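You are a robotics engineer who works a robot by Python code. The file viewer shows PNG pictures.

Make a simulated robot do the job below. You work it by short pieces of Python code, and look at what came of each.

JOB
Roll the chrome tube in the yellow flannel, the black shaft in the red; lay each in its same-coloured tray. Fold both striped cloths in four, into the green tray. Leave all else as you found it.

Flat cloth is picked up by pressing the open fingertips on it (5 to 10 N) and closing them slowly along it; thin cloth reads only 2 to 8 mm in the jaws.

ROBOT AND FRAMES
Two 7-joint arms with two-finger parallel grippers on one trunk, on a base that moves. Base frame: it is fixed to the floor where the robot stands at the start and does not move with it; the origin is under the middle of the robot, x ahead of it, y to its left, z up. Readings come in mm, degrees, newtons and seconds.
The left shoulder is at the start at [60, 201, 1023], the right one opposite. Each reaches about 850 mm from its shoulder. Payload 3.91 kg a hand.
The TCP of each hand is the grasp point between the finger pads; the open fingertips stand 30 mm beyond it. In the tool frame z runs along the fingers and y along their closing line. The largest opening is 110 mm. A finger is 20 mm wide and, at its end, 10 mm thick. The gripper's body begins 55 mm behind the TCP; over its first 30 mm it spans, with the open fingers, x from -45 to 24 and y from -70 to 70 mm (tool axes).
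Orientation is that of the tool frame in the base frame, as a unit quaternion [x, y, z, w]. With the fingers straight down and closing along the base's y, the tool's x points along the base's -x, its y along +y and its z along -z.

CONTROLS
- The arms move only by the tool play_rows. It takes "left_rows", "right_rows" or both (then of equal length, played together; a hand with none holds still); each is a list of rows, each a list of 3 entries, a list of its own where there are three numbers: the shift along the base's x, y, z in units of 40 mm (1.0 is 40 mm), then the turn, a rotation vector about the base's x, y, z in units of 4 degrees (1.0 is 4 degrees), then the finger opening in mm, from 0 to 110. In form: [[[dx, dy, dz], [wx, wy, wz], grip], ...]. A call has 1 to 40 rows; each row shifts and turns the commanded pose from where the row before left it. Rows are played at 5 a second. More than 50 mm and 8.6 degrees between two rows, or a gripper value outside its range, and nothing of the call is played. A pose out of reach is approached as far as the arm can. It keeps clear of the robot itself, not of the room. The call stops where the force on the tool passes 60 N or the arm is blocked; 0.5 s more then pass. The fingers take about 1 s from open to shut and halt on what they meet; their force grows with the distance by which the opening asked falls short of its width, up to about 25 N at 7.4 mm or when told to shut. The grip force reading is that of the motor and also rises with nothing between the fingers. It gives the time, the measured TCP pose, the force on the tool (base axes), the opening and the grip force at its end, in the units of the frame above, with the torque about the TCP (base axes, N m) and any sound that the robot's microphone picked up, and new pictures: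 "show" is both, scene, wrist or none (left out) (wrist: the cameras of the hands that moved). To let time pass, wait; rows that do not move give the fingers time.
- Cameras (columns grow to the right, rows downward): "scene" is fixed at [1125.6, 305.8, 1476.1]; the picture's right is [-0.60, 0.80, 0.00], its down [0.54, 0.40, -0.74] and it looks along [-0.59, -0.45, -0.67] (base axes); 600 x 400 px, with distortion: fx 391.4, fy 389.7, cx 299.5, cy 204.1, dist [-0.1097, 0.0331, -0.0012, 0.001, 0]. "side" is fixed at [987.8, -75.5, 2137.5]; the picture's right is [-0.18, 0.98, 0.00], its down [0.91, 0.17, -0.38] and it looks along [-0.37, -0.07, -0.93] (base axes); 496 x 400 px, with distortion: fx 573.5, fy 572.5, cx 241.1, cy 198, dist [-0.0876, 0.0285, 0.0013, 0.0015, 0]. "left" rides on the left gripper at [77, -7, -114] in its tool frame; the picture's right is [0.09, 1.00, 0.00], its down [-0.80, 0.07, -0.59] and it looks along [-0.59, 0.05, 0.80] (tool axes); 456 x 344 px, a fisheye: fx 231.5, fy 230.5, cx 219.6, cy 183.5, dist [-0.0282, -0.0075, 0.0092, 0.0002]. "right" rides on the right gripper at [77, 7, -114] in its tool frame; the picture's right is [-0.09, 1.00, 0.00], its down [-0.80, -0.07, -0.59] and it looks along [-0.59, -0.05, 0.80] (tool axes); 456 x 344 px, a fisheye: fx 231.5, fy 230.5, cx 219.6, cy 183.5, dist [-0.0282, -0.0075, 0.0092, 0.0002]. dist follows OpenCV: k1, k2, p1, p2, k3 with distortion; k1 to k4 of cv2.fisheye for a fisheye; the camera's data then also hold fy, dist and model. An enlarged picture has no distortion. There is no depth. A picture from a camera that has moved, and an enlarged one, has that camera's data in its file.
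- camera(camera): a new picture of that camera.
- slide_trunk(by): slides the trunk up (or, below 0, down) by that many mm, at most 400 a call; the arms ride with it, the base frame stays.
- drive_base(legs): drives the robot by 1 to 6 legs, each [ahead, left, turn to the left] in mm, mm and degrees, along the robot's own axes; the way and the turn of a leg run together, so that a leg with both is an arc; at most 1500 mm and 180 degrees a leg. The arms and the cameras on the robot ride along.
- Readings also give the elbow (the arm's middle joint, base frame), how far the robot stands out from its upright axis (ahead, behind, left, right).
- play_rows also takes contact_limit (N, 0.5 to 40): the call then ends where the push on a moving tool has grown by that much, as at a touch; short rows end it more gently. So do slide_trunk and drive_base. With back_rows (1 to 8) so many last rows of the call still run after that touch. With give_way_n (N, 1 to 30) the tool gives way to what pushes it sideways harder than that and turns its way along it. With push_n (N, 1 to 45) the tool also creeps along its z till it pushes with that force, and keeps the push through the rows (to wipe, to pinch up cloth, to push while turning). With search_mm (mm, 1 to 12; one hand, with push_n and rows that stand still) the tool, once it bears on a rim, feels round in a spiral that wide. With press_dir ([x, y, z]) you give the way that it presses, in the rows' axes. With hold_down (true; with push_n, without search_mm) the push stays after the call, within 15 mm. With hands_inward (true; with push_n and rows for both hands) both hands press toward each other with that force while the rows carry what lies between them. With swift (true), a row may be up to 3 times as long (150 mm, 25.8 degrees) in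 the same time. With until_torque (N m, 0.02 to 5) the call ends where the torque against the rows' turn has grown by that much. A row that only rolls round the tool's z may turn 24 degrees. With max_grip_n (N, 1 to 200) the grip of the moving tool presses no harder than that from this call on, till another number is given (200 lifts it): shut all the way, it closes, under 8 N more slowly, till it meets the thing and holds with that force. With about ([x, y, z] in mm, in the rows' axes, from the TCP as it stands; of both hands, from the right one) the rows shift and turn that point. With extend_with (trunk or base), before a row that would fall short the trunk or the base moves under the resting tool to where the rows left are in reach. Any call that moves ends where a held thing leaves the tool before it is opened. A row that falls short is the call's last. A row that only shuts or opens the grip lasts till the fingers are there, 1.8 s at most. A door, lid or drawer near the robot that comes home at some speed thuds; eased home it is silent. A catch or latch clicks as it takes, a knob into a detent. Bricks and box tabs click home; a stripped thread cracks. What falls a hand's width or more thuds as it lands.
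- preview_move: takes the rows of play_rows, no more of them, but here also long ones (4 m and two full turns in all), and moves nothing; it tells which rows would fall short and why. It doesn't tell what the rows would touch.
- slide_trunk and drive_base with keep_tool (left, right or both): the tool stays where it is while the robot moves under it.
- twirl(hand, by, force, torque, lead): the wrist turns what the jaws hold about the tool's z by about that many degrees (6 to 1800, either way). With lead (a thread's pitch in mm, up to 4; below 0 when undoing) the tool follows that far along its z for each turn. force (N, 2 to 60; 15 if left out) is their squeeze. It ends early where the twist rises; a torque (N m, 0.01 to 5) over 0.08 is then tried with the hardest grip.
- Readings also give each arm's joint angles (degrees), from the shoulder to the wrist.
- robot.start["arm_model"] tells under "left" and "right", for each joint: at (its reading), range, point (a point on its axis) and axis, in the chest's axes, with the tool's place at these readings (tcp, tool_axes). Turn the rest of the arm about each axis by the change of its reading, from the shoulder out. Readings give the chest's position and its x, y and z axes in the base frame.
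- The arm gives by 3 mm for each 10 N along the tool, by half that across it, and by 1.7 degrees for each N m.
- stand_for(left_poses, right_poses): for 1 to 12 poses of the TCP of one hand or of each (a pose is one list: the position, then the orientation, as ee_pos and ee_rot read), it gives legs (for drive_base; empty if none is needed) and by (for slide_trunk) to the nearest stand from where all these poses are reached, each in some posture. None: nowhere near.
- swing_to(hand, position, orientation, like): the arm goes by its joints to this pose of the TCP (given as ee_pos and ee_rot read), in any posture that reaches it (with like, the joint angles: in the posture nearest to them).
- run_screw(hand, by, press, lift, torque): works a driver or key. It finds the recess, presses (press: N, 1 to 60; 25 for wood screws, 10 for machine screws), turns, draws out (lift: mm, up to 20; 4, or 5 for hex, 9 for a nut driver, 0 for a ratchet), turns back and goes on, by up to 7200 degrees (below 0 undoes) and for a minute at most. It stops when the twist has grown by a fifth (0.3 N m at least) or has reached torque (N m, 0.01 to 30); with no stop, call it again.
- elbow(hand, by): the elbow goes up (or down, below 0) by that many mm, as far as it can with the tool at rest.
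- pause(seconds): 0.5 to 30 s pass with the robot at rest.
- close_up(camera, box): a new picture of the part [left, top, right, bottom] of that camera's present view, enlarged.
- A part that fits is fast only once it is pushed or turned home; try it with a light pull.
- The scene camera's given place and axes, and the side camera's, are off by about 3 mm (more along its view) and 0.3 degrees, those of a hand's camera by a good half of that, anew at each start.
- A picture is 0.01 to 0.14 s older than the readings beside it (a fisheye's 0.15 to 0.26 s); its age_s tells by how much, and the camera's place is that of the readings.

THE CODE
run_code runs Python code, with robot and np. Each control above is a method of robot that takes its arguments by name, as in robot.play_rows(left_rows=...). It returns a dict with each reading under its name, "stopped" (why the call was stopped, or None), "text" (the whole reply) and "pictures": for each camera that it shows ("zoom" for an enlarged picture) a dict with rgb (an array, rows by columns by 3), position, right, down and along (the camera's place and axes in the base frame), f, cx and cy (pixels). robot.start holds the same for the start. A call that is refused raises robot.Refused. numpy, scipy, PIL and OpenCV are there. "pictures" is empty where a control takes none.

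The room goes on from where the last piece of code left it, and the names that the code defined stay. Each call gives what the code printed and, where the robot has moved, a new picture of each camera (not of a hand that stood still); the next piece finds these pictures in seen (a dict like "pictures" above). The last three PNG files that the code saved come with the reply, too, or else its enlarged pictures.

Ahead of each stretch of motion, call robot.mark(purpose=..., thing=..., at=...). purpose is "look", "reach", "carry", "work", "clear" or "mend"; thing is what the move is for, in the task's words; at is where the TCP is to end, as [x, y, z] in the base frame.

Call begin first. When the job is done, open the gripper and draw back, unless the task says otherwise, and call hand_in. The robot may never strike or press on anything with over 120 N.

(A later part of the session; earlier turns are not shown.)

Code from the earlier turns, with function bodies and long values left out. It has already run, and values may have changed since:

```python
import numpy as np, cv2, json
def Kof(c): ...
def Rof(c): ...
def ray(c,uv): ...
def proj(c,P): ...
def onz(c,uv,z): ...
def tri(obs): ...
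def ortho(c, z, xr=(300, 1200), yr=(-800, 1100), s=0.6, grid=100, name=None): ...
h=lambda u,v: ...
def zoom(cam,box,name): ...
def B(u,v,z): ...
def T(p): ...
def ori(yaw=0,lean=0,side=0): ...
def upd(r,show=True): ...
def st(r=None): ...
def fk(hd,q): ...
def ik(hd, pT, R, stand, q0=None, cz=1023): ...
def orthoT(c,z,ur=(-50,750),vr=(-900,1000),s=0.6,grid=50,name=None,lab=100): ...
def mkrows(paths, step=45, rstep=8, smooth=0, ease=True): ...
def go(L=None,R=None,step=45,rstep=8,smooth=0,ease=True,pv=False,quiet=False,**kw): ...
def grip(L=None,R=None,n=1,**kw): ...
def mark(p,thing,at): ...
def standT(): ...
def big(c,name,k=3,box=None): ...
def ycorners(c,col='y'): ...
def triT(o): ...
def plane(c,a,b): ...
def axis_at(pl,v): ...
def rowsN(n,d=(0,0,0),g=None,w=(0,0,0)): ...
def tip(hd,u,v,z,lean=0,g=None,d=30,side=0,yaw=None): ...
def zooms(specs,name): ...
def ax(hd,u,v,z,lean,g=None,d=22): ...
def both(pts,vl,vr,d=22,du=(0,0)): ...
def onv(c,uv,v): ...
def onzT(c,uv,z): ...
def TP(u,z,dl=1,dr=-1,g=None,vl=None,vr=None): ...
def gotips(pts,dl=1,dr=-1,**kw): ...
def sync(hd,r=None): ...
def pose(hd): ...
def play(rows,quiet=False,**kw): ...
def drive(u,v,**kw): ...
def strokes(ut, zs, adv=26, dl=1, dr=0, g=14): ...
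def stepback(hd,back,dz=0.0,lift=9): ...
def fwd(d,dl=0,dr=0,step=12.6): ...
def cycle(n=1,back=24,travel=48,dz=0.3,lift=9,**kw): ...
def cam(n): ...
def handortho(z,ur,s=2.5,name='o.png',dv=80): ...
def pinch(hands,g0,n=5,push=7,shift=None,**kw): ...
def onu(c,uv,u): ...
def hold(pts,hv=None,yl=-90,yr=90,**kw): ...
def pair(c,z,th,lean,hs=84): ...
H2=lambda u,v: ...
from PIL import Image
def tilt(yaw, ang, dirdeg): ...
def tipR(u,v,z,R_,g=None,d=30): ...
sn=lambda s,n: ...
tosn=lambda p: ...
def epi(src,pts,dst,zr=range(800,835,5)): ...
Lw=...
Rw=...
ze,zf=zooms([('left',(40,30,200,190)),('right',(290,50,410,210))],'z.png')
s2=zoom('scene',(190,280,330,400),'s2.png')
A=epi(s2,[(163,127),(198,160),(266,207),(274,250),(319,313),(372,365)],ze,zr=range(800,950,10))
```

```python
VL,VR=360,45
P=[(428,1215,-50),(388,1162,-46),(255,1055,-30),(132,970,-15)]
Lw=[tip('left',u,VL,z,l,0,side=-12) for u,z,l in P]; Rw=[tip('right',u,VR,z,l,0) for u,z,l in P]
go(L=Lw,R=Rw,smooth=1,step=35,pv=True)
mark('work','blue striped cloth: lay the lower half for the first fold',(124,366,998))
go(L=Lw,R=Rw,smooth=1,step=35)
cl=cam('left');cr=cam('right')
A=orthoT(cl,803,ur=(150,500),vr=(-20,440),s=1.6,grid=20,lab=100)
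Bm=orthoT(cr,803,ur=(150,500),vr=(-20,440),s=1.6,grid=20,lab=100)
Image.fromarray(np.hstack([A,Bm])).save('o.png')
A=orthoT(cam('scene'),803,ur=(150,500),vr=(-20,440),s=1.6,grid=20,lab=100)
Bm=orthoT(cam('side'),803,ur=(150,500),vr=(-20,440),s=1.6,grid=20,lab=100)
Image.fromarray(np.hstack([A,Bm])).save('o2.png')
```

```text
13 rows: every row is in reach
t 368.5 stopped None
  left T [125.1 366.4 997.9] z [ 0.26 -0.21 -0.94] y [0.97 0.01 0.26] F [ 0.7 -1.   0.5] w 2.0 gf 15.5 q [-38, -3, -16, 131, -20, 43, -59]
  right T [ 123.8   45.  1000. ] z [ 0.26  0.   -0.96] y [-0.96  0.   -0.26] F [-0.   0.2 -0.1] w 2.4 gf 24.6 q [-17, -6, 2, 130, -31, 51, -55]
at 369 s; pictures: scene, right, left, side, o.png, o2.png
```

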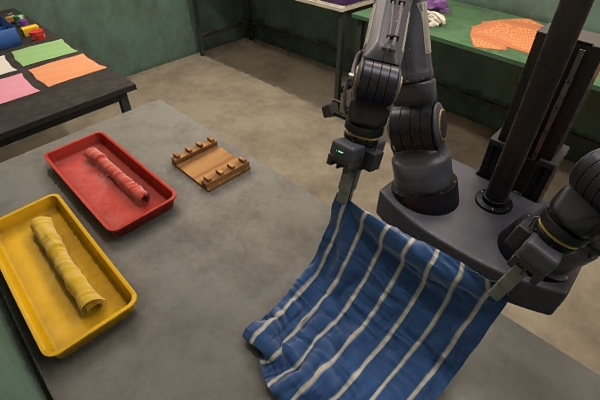

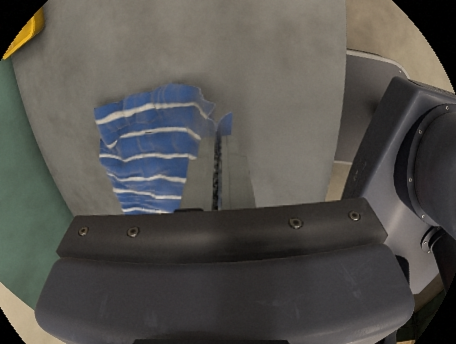

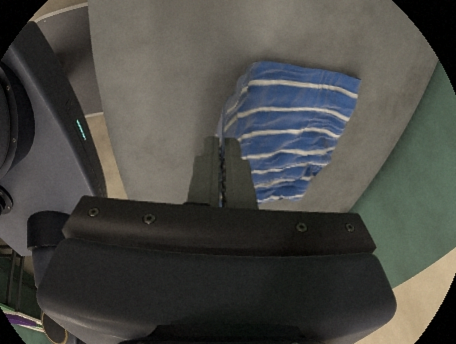

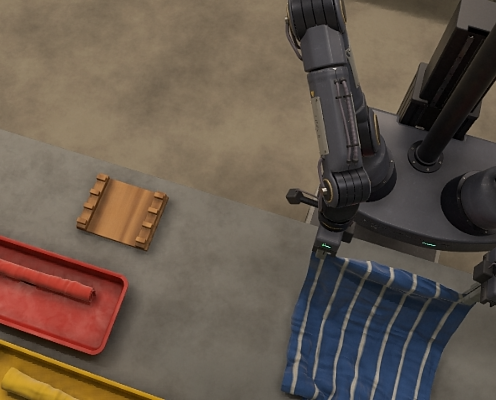

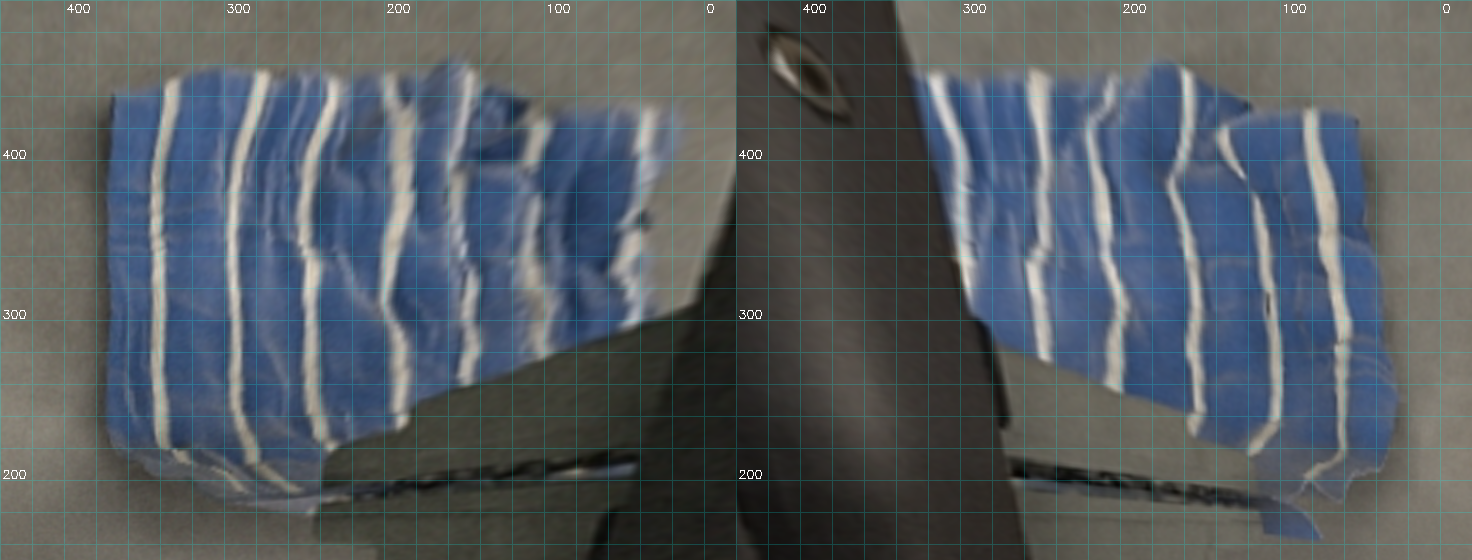

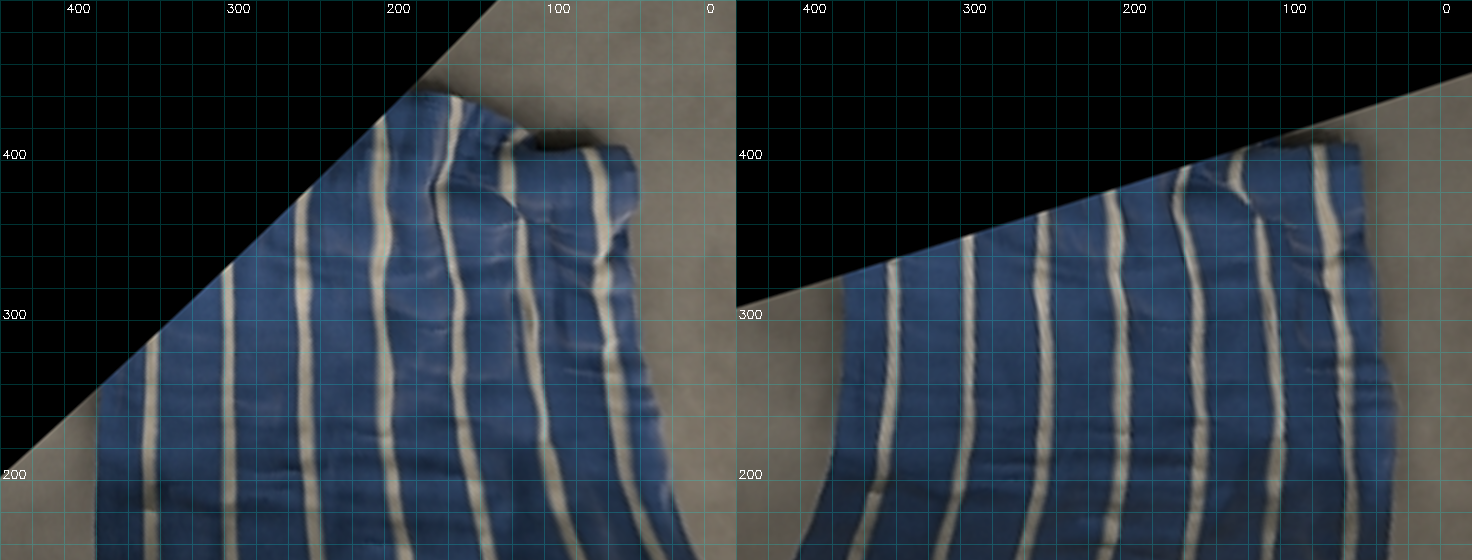

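```python
ze,zf=zooms([('scene',(225,295,325,395)),('right',(75,75,175,185))],'z.png')
zg=zoom('left',(290,60,380,210),'zg.png')
```

```text
at 369 s; pictures: z.png, zg.png
```

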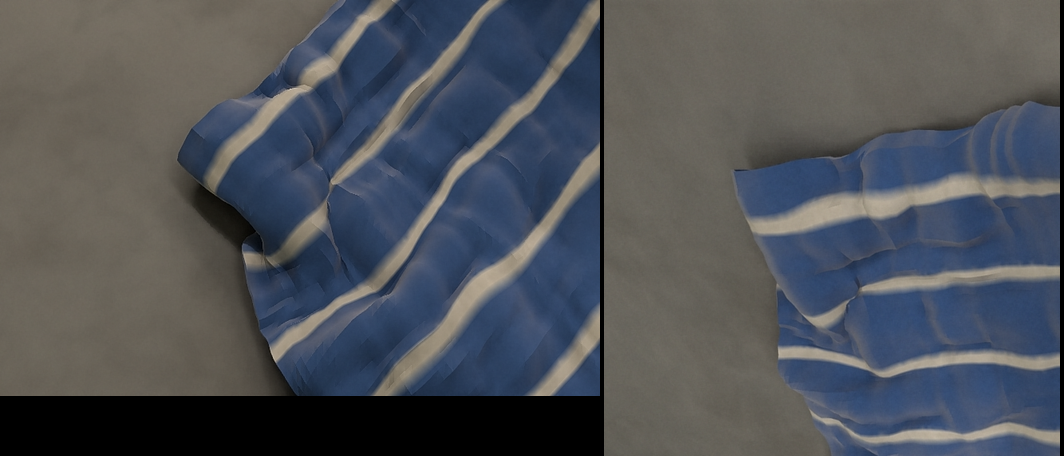

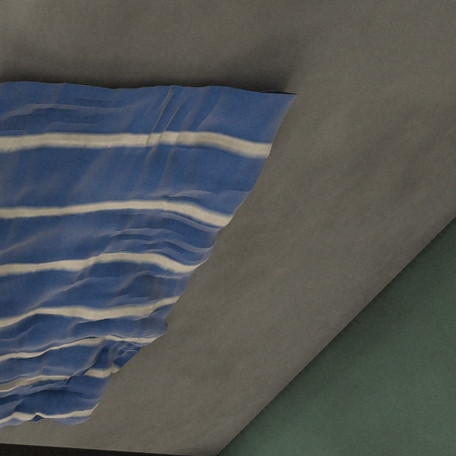

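```python
P=[(95,958,-5),(58,945,5)]
Lw=[tip('left',u,VL,z,l,0,side=-12) for u,z,l in P]; Rw=[tip('right',u,VR,z,l,0) for u,z,l in P]
go(L=Lw,R=Rw,smooth=1,step=25,pv=True)
mark('work','blue striped cloth: draw the far corner out flat',(61,366,974))
go(L=Lw,R=Rw,smooth=1,step=25)
cl=cam('left');cr=cam('right')
A=orthoT(cl,803,ur=(100,450),vr=(-20,440),s=1.6,grid=20,lab=100)
Bm=orthoT(cr,803,ur=(100,450),vr=(-20,440),s=1.6,grid=20,lab=100)
Image.fromarray(np.hstack([A,Bm])).save('o.png')
ze,zf=zooms([('scene',(240,275,340,375)),('side',(270,330,350,400))],'z.png')
```

```text
4 rows: every row is in reach
t 370.0 stopped None
  left T [ 61.5 366.3 973.7] z [-0.09 -0.2  -0.97] y [ 1.   -0.   -0.09] F [0.8 0.1 0.2] w 2.0 gf 15.9 q [-37, 0, -17, 131, -7, 56, -65]
  right T [ 60.1  45.7 976. ] z [-0.08 -0.   -1.  ] y [-1.    0.    0.08] F [-0.2  0.3  0.2] w 2.4 gf 25.1 q [-16, -3, 0, 132, -20, 63, -61]
at 370 s; pictures: scene, right, left, side, o.png, z.png
```

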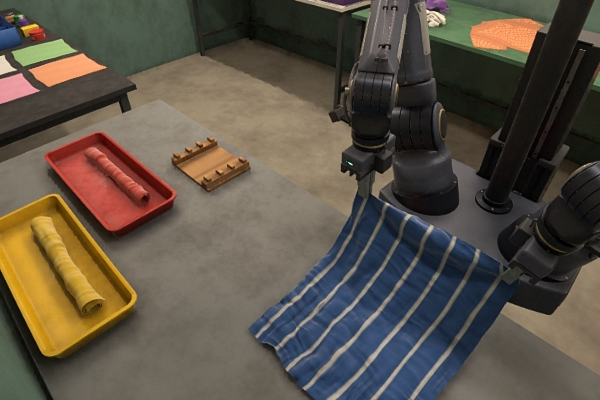

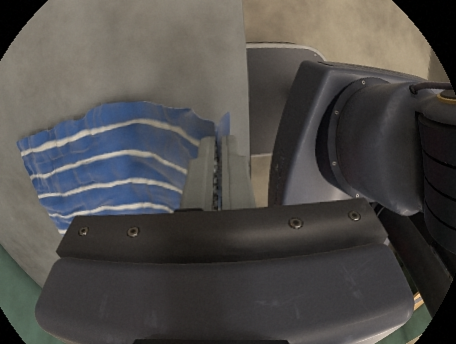

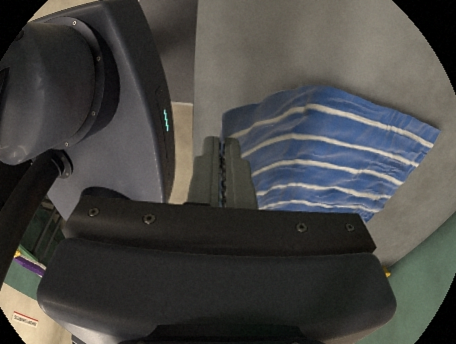

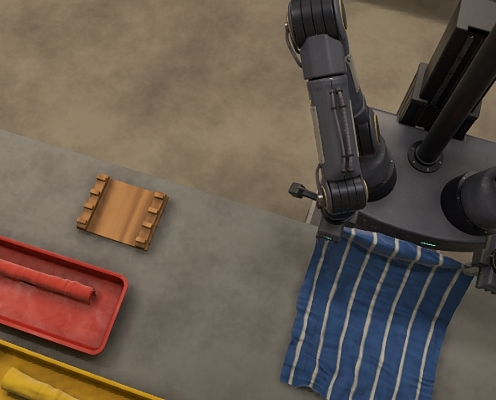

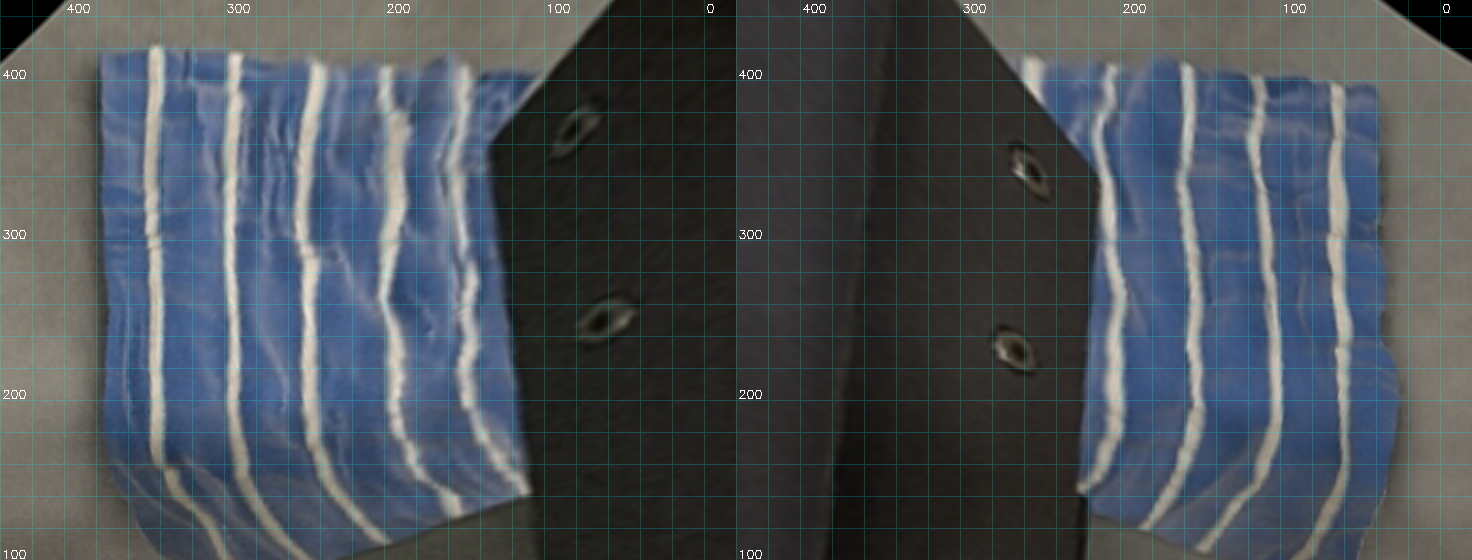

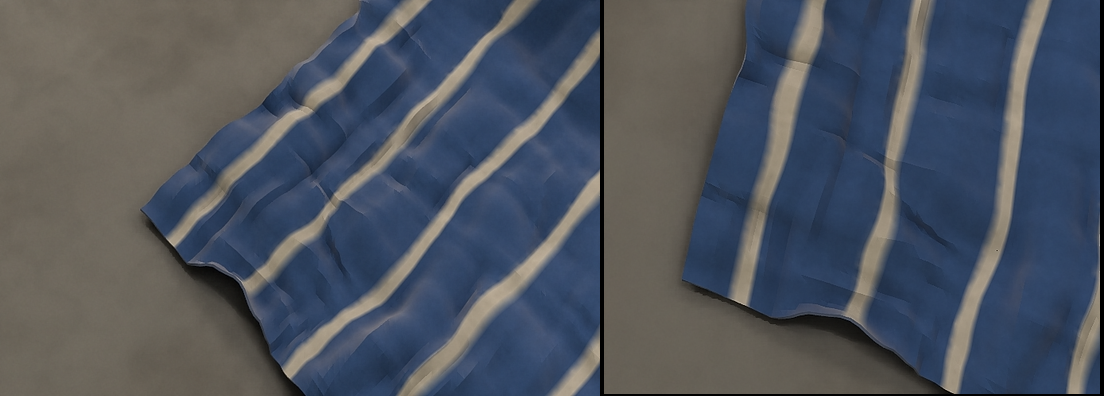

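```python
PR=[(130,47,942,5),(200,51,945,8),(270,55,920,12),(325,59,868,17),(349,61,817,20)]
PL=[(135,361,944,5,-12),(215,363,952,8,-11),(292,365,930,12,-9),(355,367,874,17,-6),(385,368,817,20,-4)]
Lw=[tip('left',u,v,z,l,0,side=s) for u,v,z,l,s in PL]; Rw=[tip('right',u,v,z,l,0) for u,v,z,l in PR]
go(L=Lw,R=Rw,smooth=1,step=30,pv=True)
mark('work','blue striped cloth: first fold',(395,370,845))
go(L=Lw,R=Rw,smooth=1,step=30)
VL,VR=368,61
handortho(805,(280,460),s=3.5,dv=70)
ze,zf=zooms([('left',(110,60,330,220)),('right',(110,60,330,220))],'z.png')
```

```text
15 rows: every row is in reach
t 373.6 stopped None
  left T [396.2 369.6 844.7] z [-0.34 -0.07 -0.94] y [ 0.94 -0.   -0.34] F [-0.   1.  -0.1] w 2.0 gf 15.5 q [-12, 71, -20, 42, 4, 89, -85]
  right T [359.1  61.7 845.8] z [-0.33 -0.   -0.94] y [-0.94 -0.    0.33] F [-0.3  0.4  0.4] w 2.4 gf 24.7 q [-4, 61, -2, 59, -16, 82, -78]
at 374 s; pictures: scene, right, left, side, o.png, z.png
```

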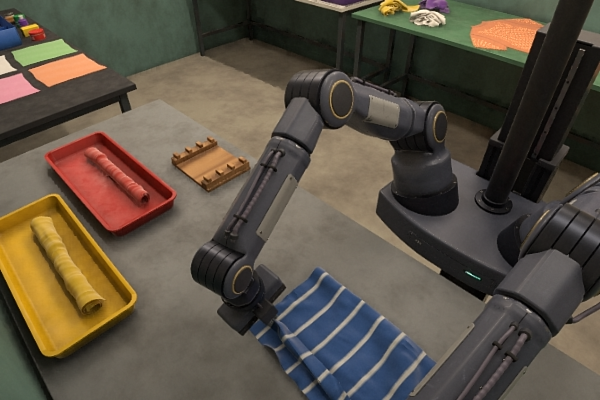

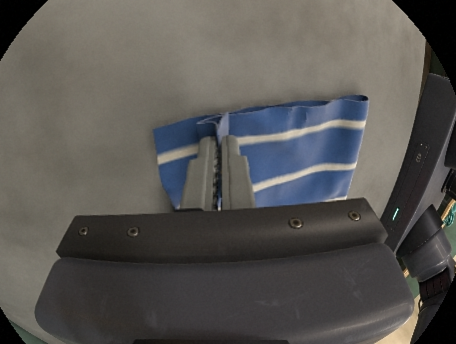

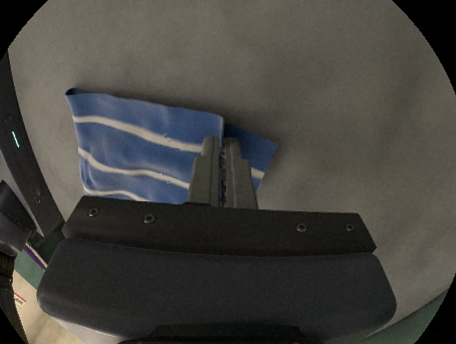

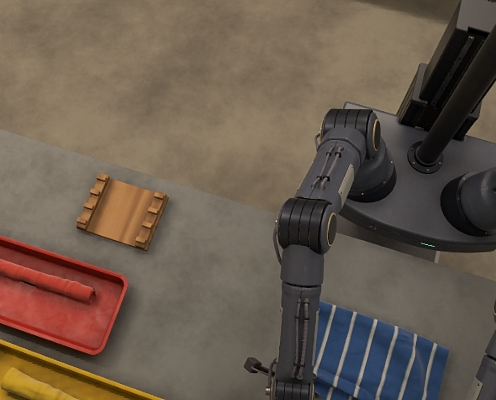

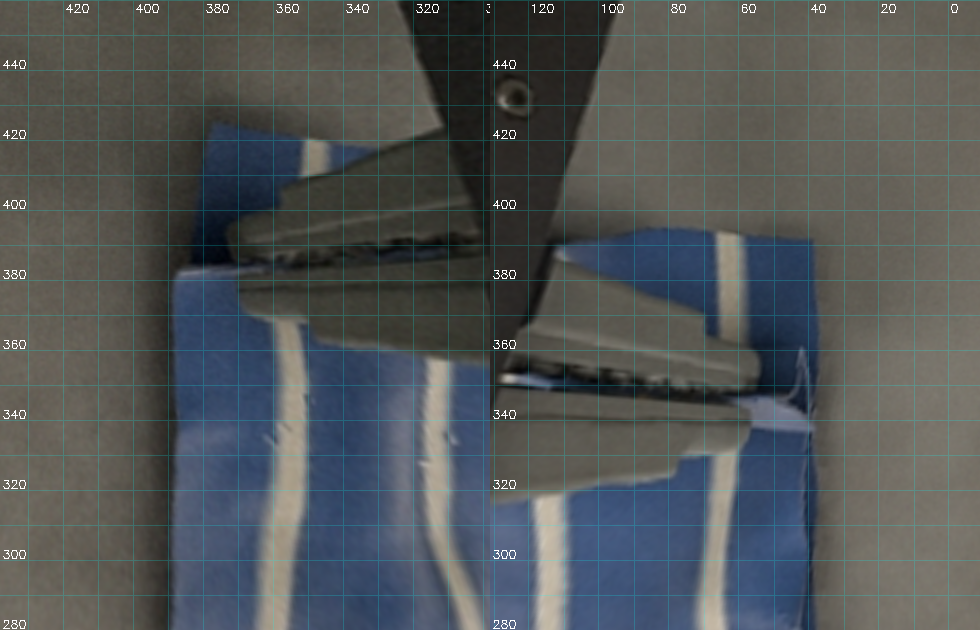

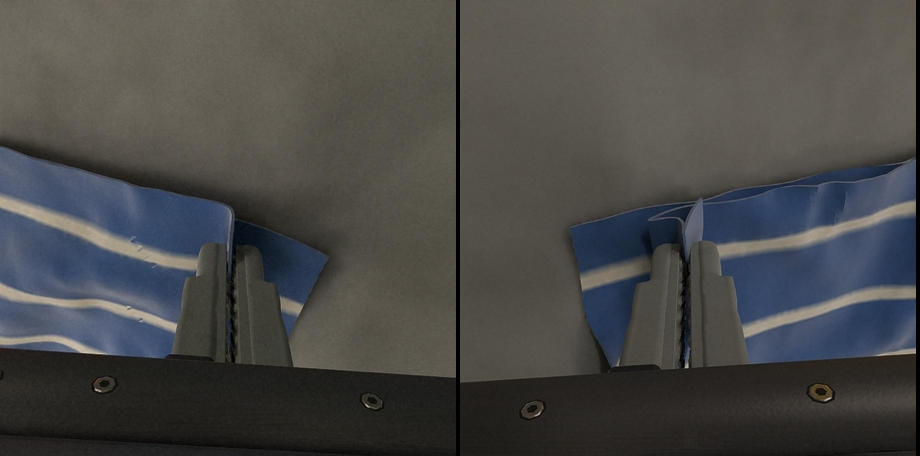

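```python
mark('clear','blue striped cloth: let go and smooth the hem',(450,363,900))
go(L=[tip('left',392,363,816,20,0,side=-4)],R=[tip('right',349,60,816,20,0)],quiet=True)
play({'left':rowsN(3,g=[10,20,22]),'right':rowsN(3,g=[10,20,22])},quiet=True)
go(L=[tip('left',420,363,817,12,22,side=-2),tip('left',450,363,820,5,22),tip('left',462,363,870,0,30)],
   R=[tip('right',385,60,817,14,22),tip('right',422,60,819,8,22),tip('right',435,60,870,0,30)],step=22)
cl=cam('left');cr=cam('right')
A=orthoT(cl,805,ur=(150,470),vr=(0,440),s=1.7,grid=20,lab=100)
Bm=orthoT(cr,805,ur=(150,470),vr=(0,440),s=1.7,grid=20,lab=100)
Image.fromarray(np.hstack([A,Bm])).save('o.png')
ze,zf=zooms([('left',(30,60,250,220)),('right',(200,60,420,220))],'z.png')
s1=zoom('scene',(235,255,455,400),'s1.png')
```

```text
t 379.0 stopped None
  left T [462.6 363.4 900. ] z [-0.  0. -1.] y [ 1.  0. -0.] F [0.6 0.4 0.2] w 30.9 gf 0.0 q [-16, 67, -22, 40, 0, 77, -83]
  right T [434.8  60.5 900.6] z [ 0. -0. -1.] y [-1. -0. -0.] F [-0.3 -0.1  0. ] w 30.6 gf 0.0 q [-6, 57, -2, 54, -20, 71, -78]
at 379 s; pictures: scene, right, left, side, o.png, z.png, s1.png
```

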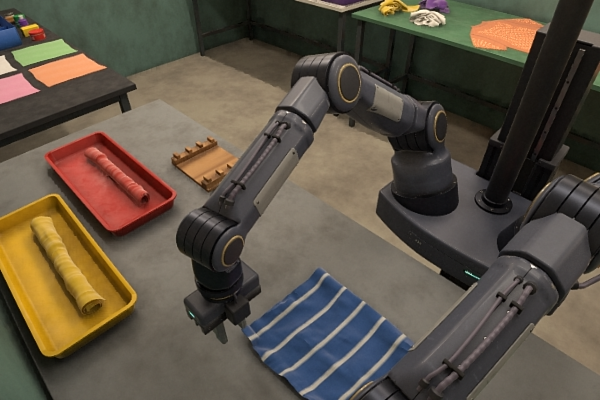

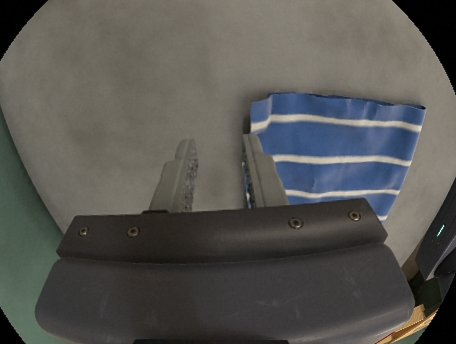

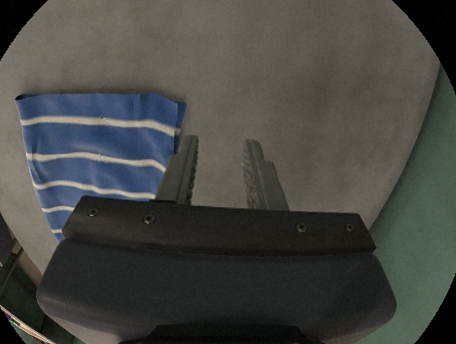

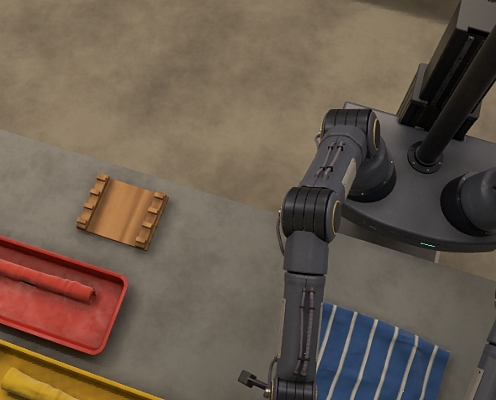

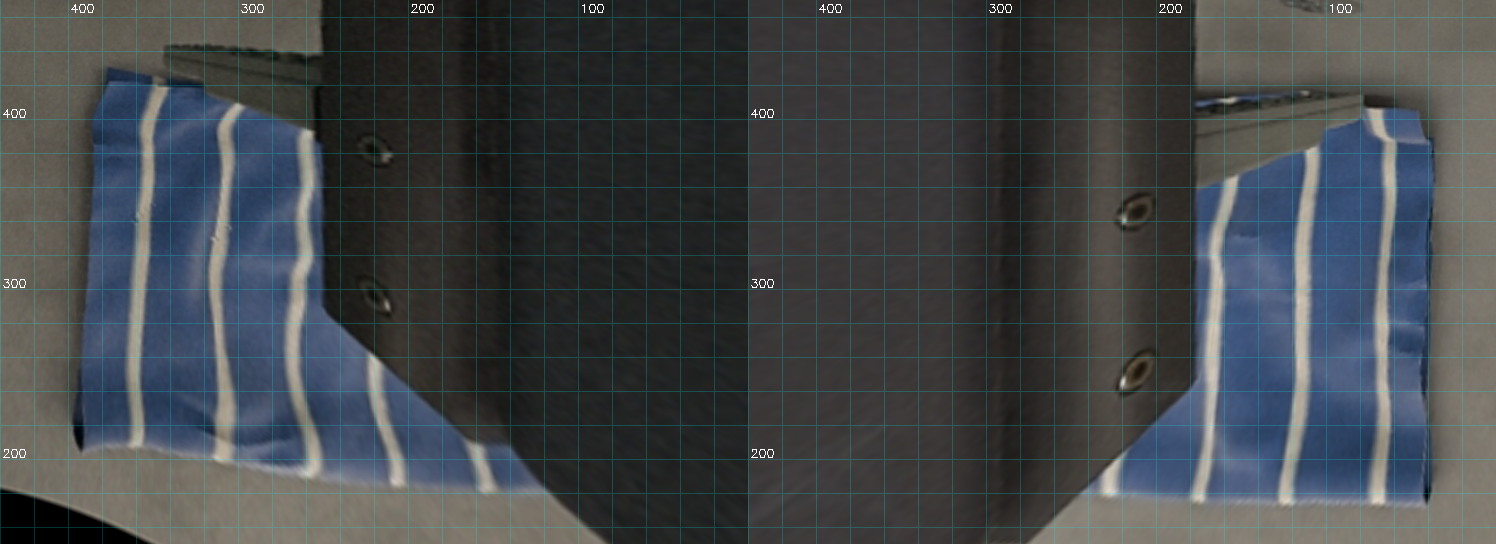

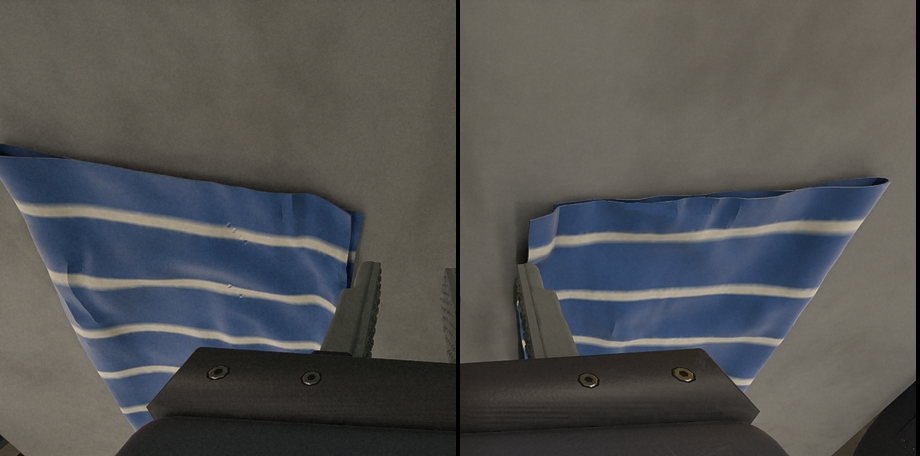

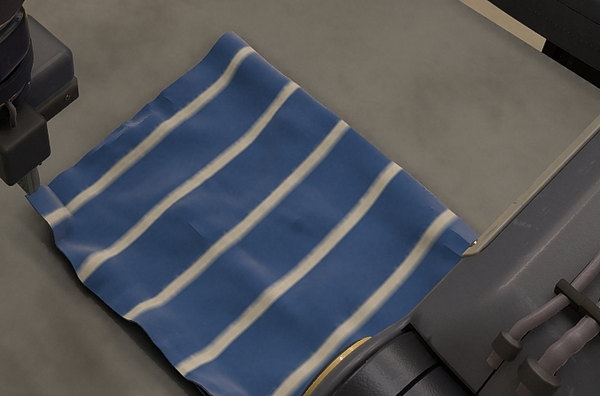

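```python
Lw=[tip('left',380,368,885,-6,36,yaw=-62),tip('left',280,366,875,-15,40,yaw=-22),tip('left',238,363,850,-20,40,yaw=-6),tip('left',233,362,832,-20,40,yaw=-3)]
Rw=[tip('right',430,120,885,-5,36,yaw=112),tip('right',415,225,880,-13,40,yaw=148),tip('right',400,325,858,-20,40,yaw=174),tip('right',396,354,832,-20,40,yaw=177)]
go(L=Lw,R=Rw,smooth=1,pv=True)
```

```text
14 rows: every row is in reach
at 379 s; pictures: scene, side
```

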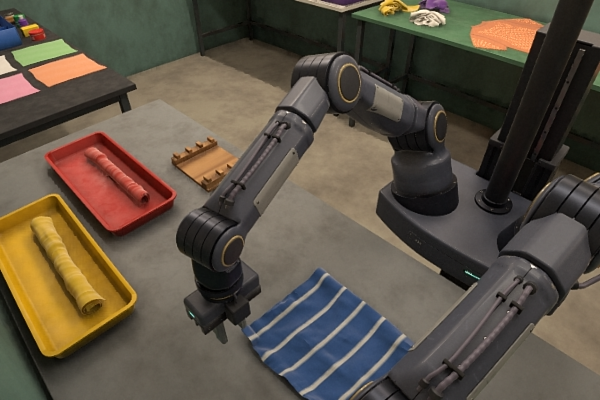

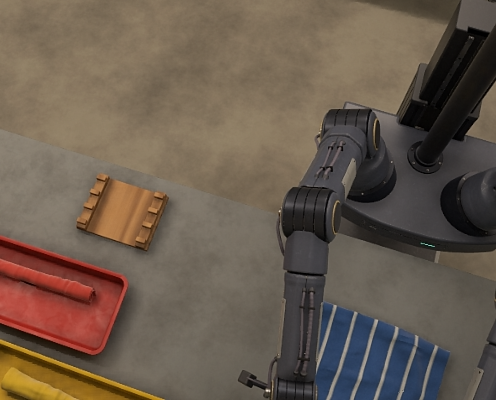

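```python
Lw[-1]=tip('left',233,362,832,-20,40,yaw=0); Rw[-1]=tip('right',396,354,832,-20,40,yaw=180)
mark('reach','left short edge of the folded blue cloth',(386,354,860))
go(L=Lw,R=Rw,smooth=1)
cl=cam('left');cr=cam('right')
A=orthoT(cl,806,ur=(170,300),vr=(300,430),s=4.5,grid=10,lab=20)
Bm=orthoT(cr,806,ur=(330,460),vr=(300,430),s=4.5,grid=10,lab=20)
Image.fromarray(np.hstack([A,Bm])).save('o.png')
ze,zf=zooms([('left',(130,40,330,220)),('right',(130,40,330,220))],'z.png')
```

```text
t 382.4 stopped None
  left T [222.9 362.6 860. ] z [ 0.34  0.   -0.94] y [-0.  1.  0.] F [ 0.8 -0.8  0.6] w 39.8 gf 0.1 q [-53, 42, -46, 125, 24, 10, -8]
  right T [385.1 355.2 860.4] z [ 0.34  0.   -0.94] y [-0.   -1.   -0.01] F [-0.  -0.5  0.2] w 39.1 gf 0.1 q [-31, 69, 7, 62, -45, 51, -121]
at 382 s; pictures: scene, right, left, side, o.png, z.png
```

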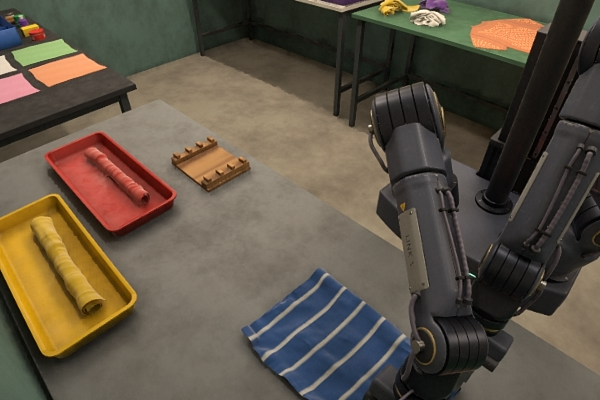

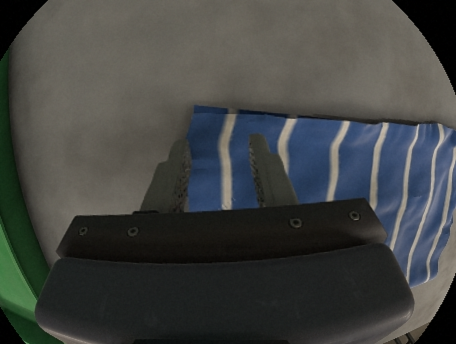

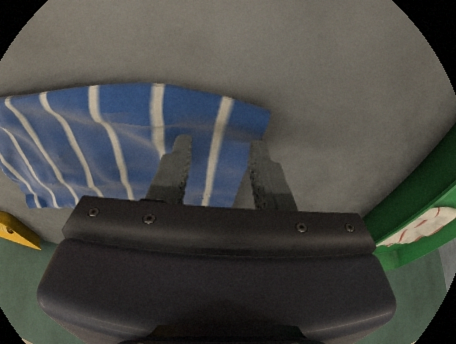

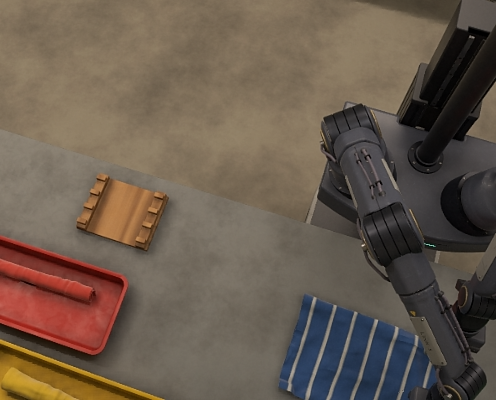

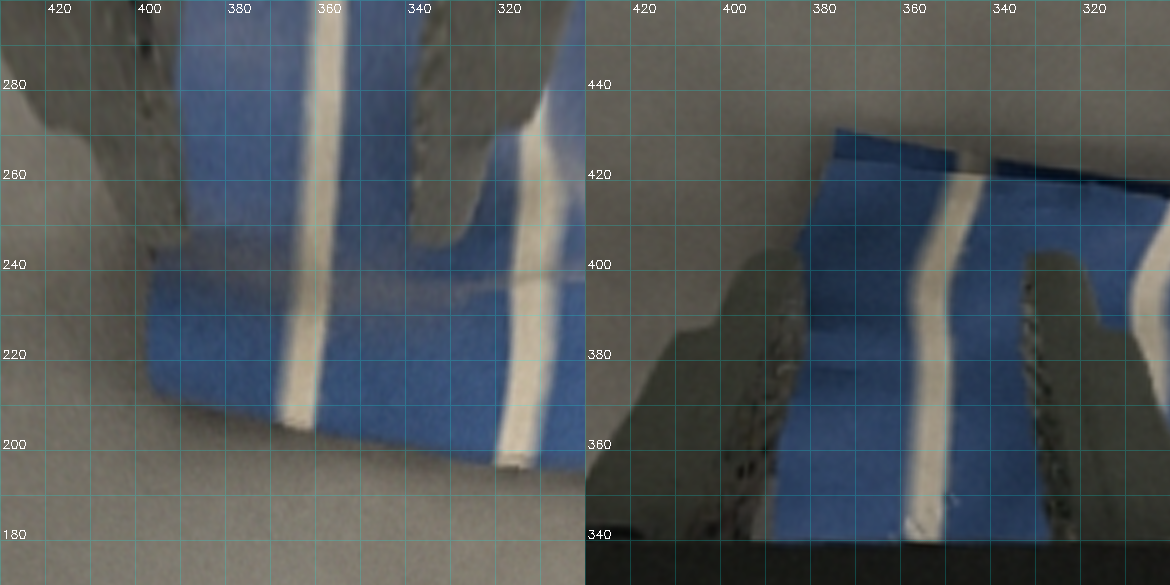

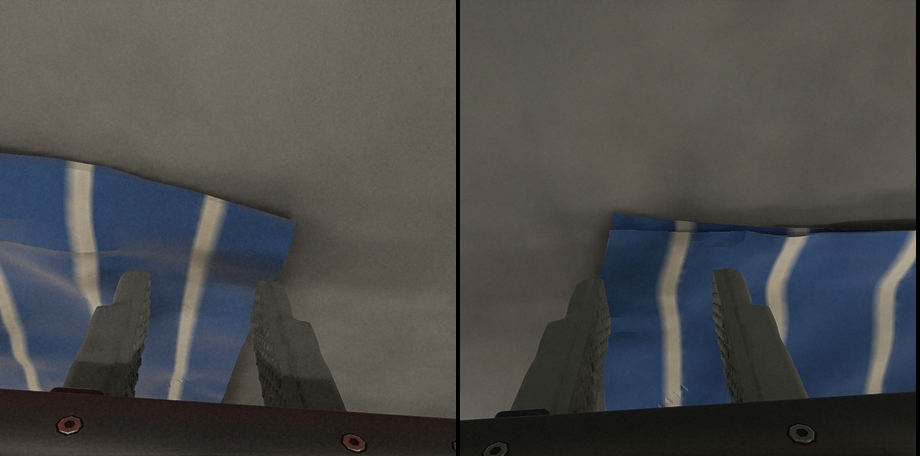

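```python
mark('reach','left short edge of the folded blue cloth',(386,352,834))
go(L=[tip('left',236,363,809,-20,40,yaw=0)],R=[tip('right',397,352,809,-20,40,yaw=180)],step=15,quiet=True)
pinch(['left','right'],40,n=7,push=6,press_dir=[0,0,-1])
ze,zf=zooms([('left',(130,40,330,220)),('right',(130,40,330,220))],'z.png')
```

```text
t 389.7 stopped None
  left T [226.7 363.1 834.1] z [ 0.34 -0.   -0.94] y [-0.  1. -0.] F [0.9 0.6 5.9] w 2.0 gf 25.1 q [-46, 44, -40, 124, 25, 5, -9]
  right T [386.2 353.8 833.8] z [ 0.34  0.01 -0.94] y [-0.   -1.   -0.01] F [-0.2  0.6  5.4] w 2.4 gf 24.5 q [-30, 71, 6, 63, -46, 48, -119]
at 390 s; pictures: scene, right, left, side, z.png
```

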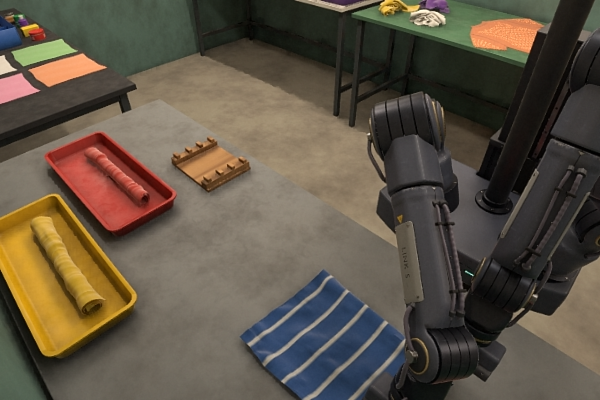

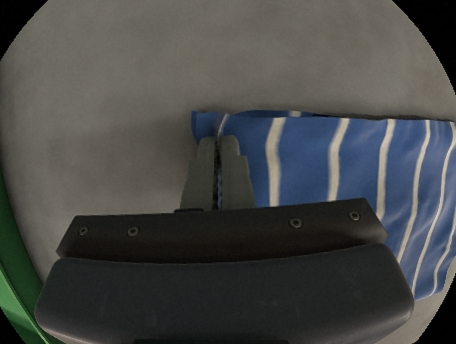

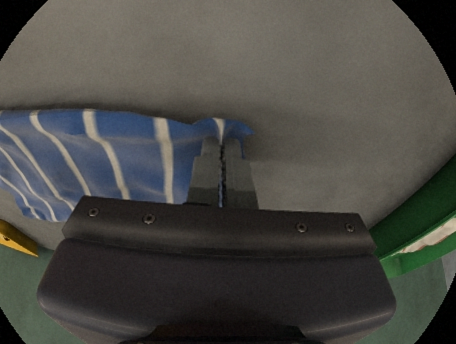

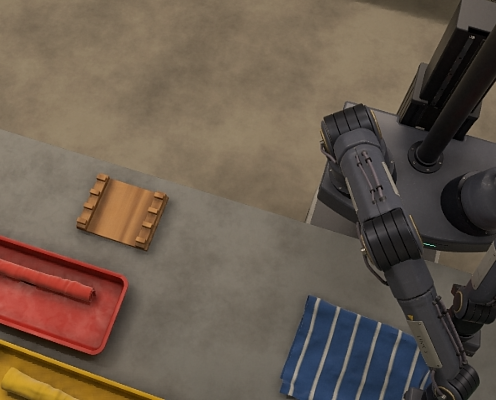

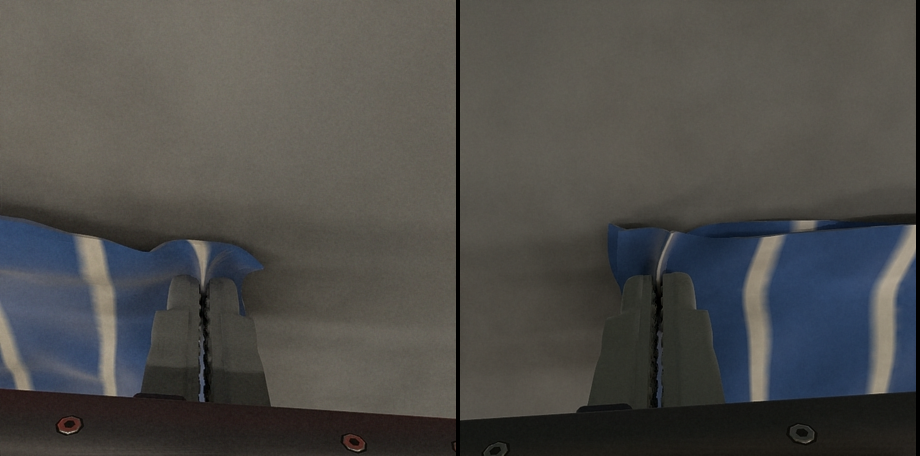

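```python
mark('carry','folded blue striped cloth to the green tray',(386,322,925))
l,r=pair((316,325),895,3,-20,81)
go(L=[l],R=[r],step=30)
ze,zf=zooms([('left',(110,20,330,220)),('right',(110,20,330,220))],'z.png')
```

```text
t 391.3 stopped None
  left T [225.1 329.7 923.4] z [ 0.34  0.   -0.94] y [0.04 1.   0.02] F [ 0.6 -0.6  0.5] w 2.0 gf 24.9 q [-70, 40, -59, 120, 19, 26, -1]
  right T [386.  319.8 921.7] z [ 0.35 -0.   -0.94] y [-0.05 -1.   -0.01] F [-0.5 -0.2  0.1] w 2.4 gf 24.6 q [-30, 60, 8, 66, -43, 55, -122]
at 391 s; pictures: scene, right, left, side, z.png
```

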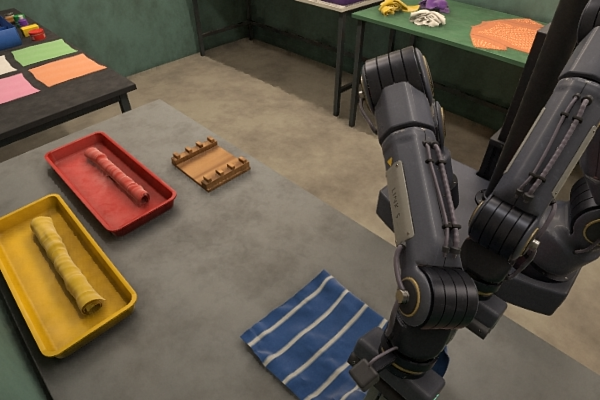

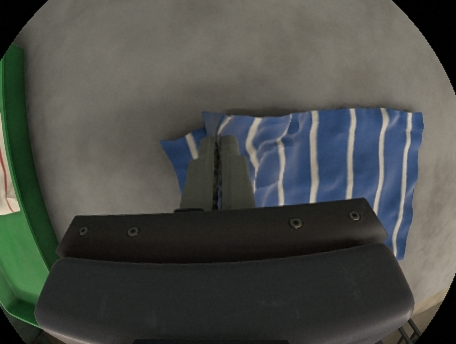

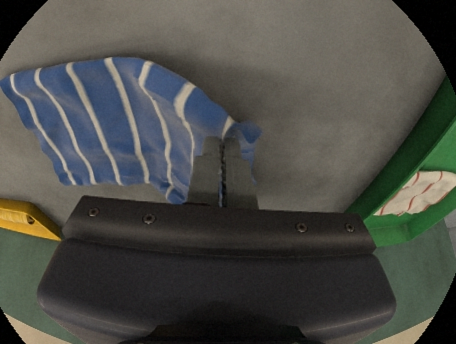

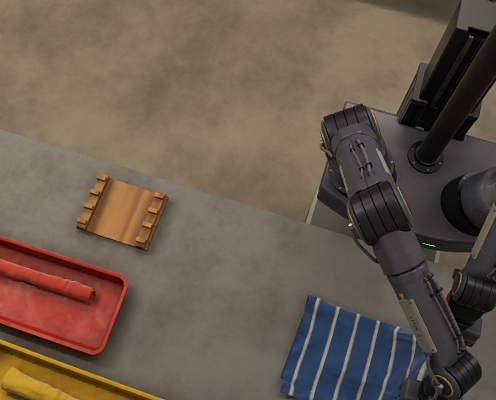

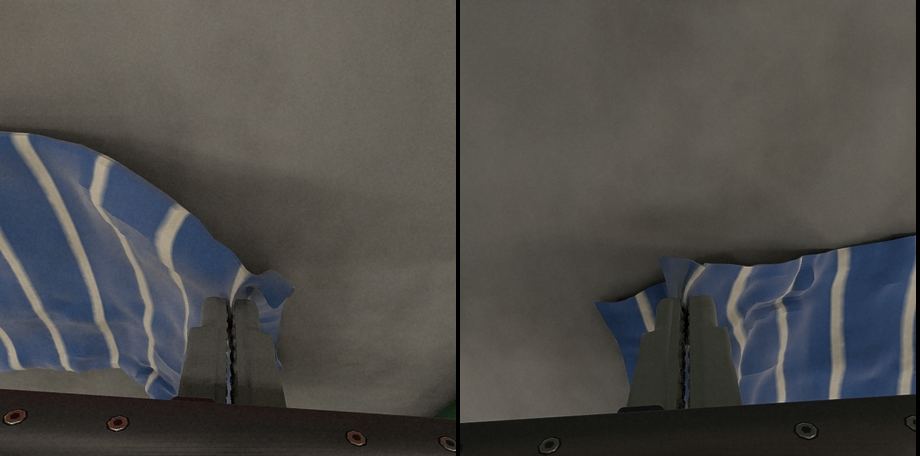

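```python
for z in (803,808,815): print(z,onzT(zf,(137,302),z),onzT(zf,(168,375),z),onzT(zf,(178,294),z),onzT(ze,(282,365),z))
cl=cam('left');cr=cam('right')
A=orthoT(cl,804,ur=(150,470),vr=(20,440),s=1.7,grid=20,lab=100)
Bm=orthoT(cr,804,ur=(150,470),vr=(20,440),s=1.7,grid=20,lab=100)
Image.fromarray(np.hstack([A,Bm])).save('o.png')
za,zb=zooms([('left',(200,100,290,200)),('right',(150,90,250,200))],'z.png')
```

```text
803 [404.2 388.6 803. ] [346.4 375.8 803. ] [406.1 357.7 803. ] [404.6 391.4 803. ]
808 [404.5 387.  808. ] [347.9 374.5 808. ] [406.3 356.8 808. ] [397.4 389.8 808. ]
815 [404.9 384.8 815. ] [349.9 372.6 815. ] [406.7 355.4 815. ] [387.3 387.5 815. ]
at 391 s; pictures: o.png, z.png
```

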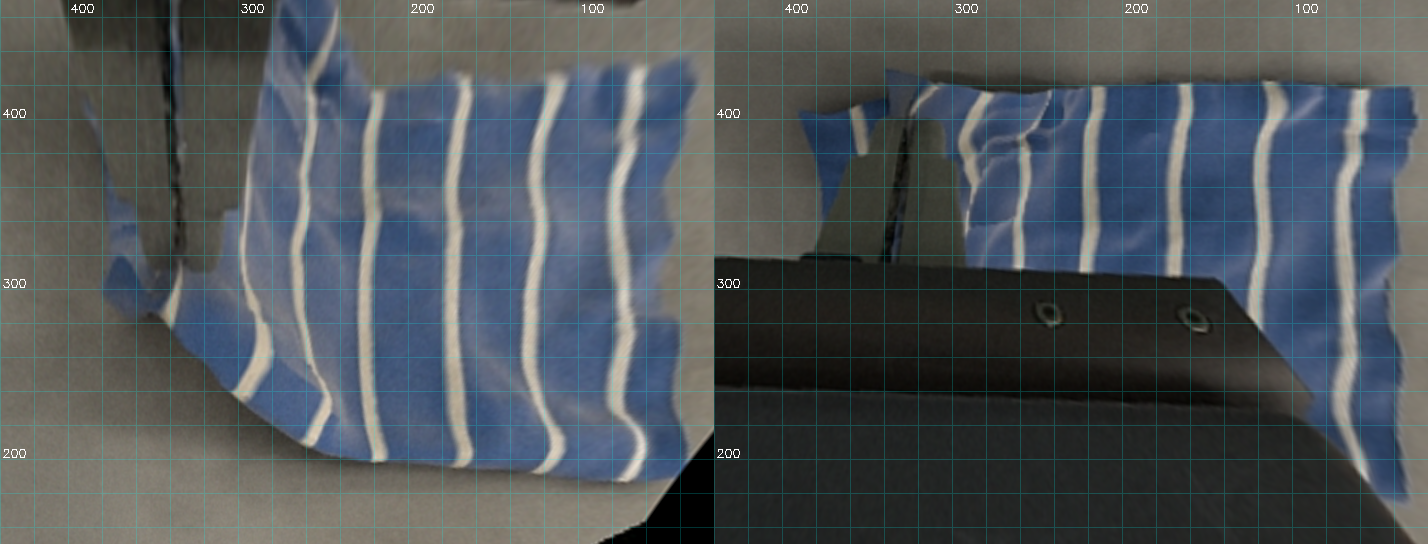

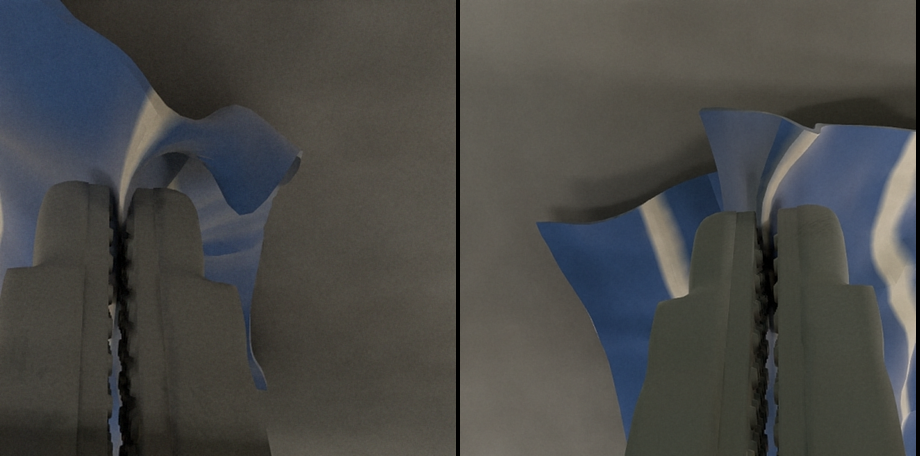

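```python
mark('mend','blue cloth: pinch both layers at the far corner',(387,338,840))
go(L=[tip('left',235,352,850,-20,0,yaw=-1),tip('left',236,356,811,-20,0,yaw=0)],R=[tip('right',397,340,850,-20,0,yaw=179),tip('right',398,338,811,-20,0,yaw=180)],step=25)
cl=cam('left');cr=cam('right')
A=orthoT(cl,804,ur=(170,300),vr=(300,430),s=4.5,grid=10,lab=20)
Bm=orthoT(cr,804,ur=(330,460),vr=(300,430),s=4.5,grid=10,lab=20)
Image.fromarray(np.hstack([A,Bm])).save('o.png')
ze,zf=zooms([('left',(130,40,330,220)),('right',(130,40,330,220))],'z.png')
```

```text
t 392.8 stopped None
  left T [225.2 356.4 838.7] z [ 0.34 -0.   -0.94] y [ 0.  1. -0.] F [ 1.7 -0.8  0.6] w 2.0 gf 24.9 q [-49, 44, -41, 124, 24, 7, -8]
  right T [387.4 337.1 837.6] z [ 0.34 -0.   -0.94] y [ 0. -1.  0.] F [-1.4 -0.3  0.2] w 2.4 gf 24.7 q [-29, 69, 6, 65, -46, 48, -120]
at 393 s; pictures: scene, right, left, side, o.png, z.png
```

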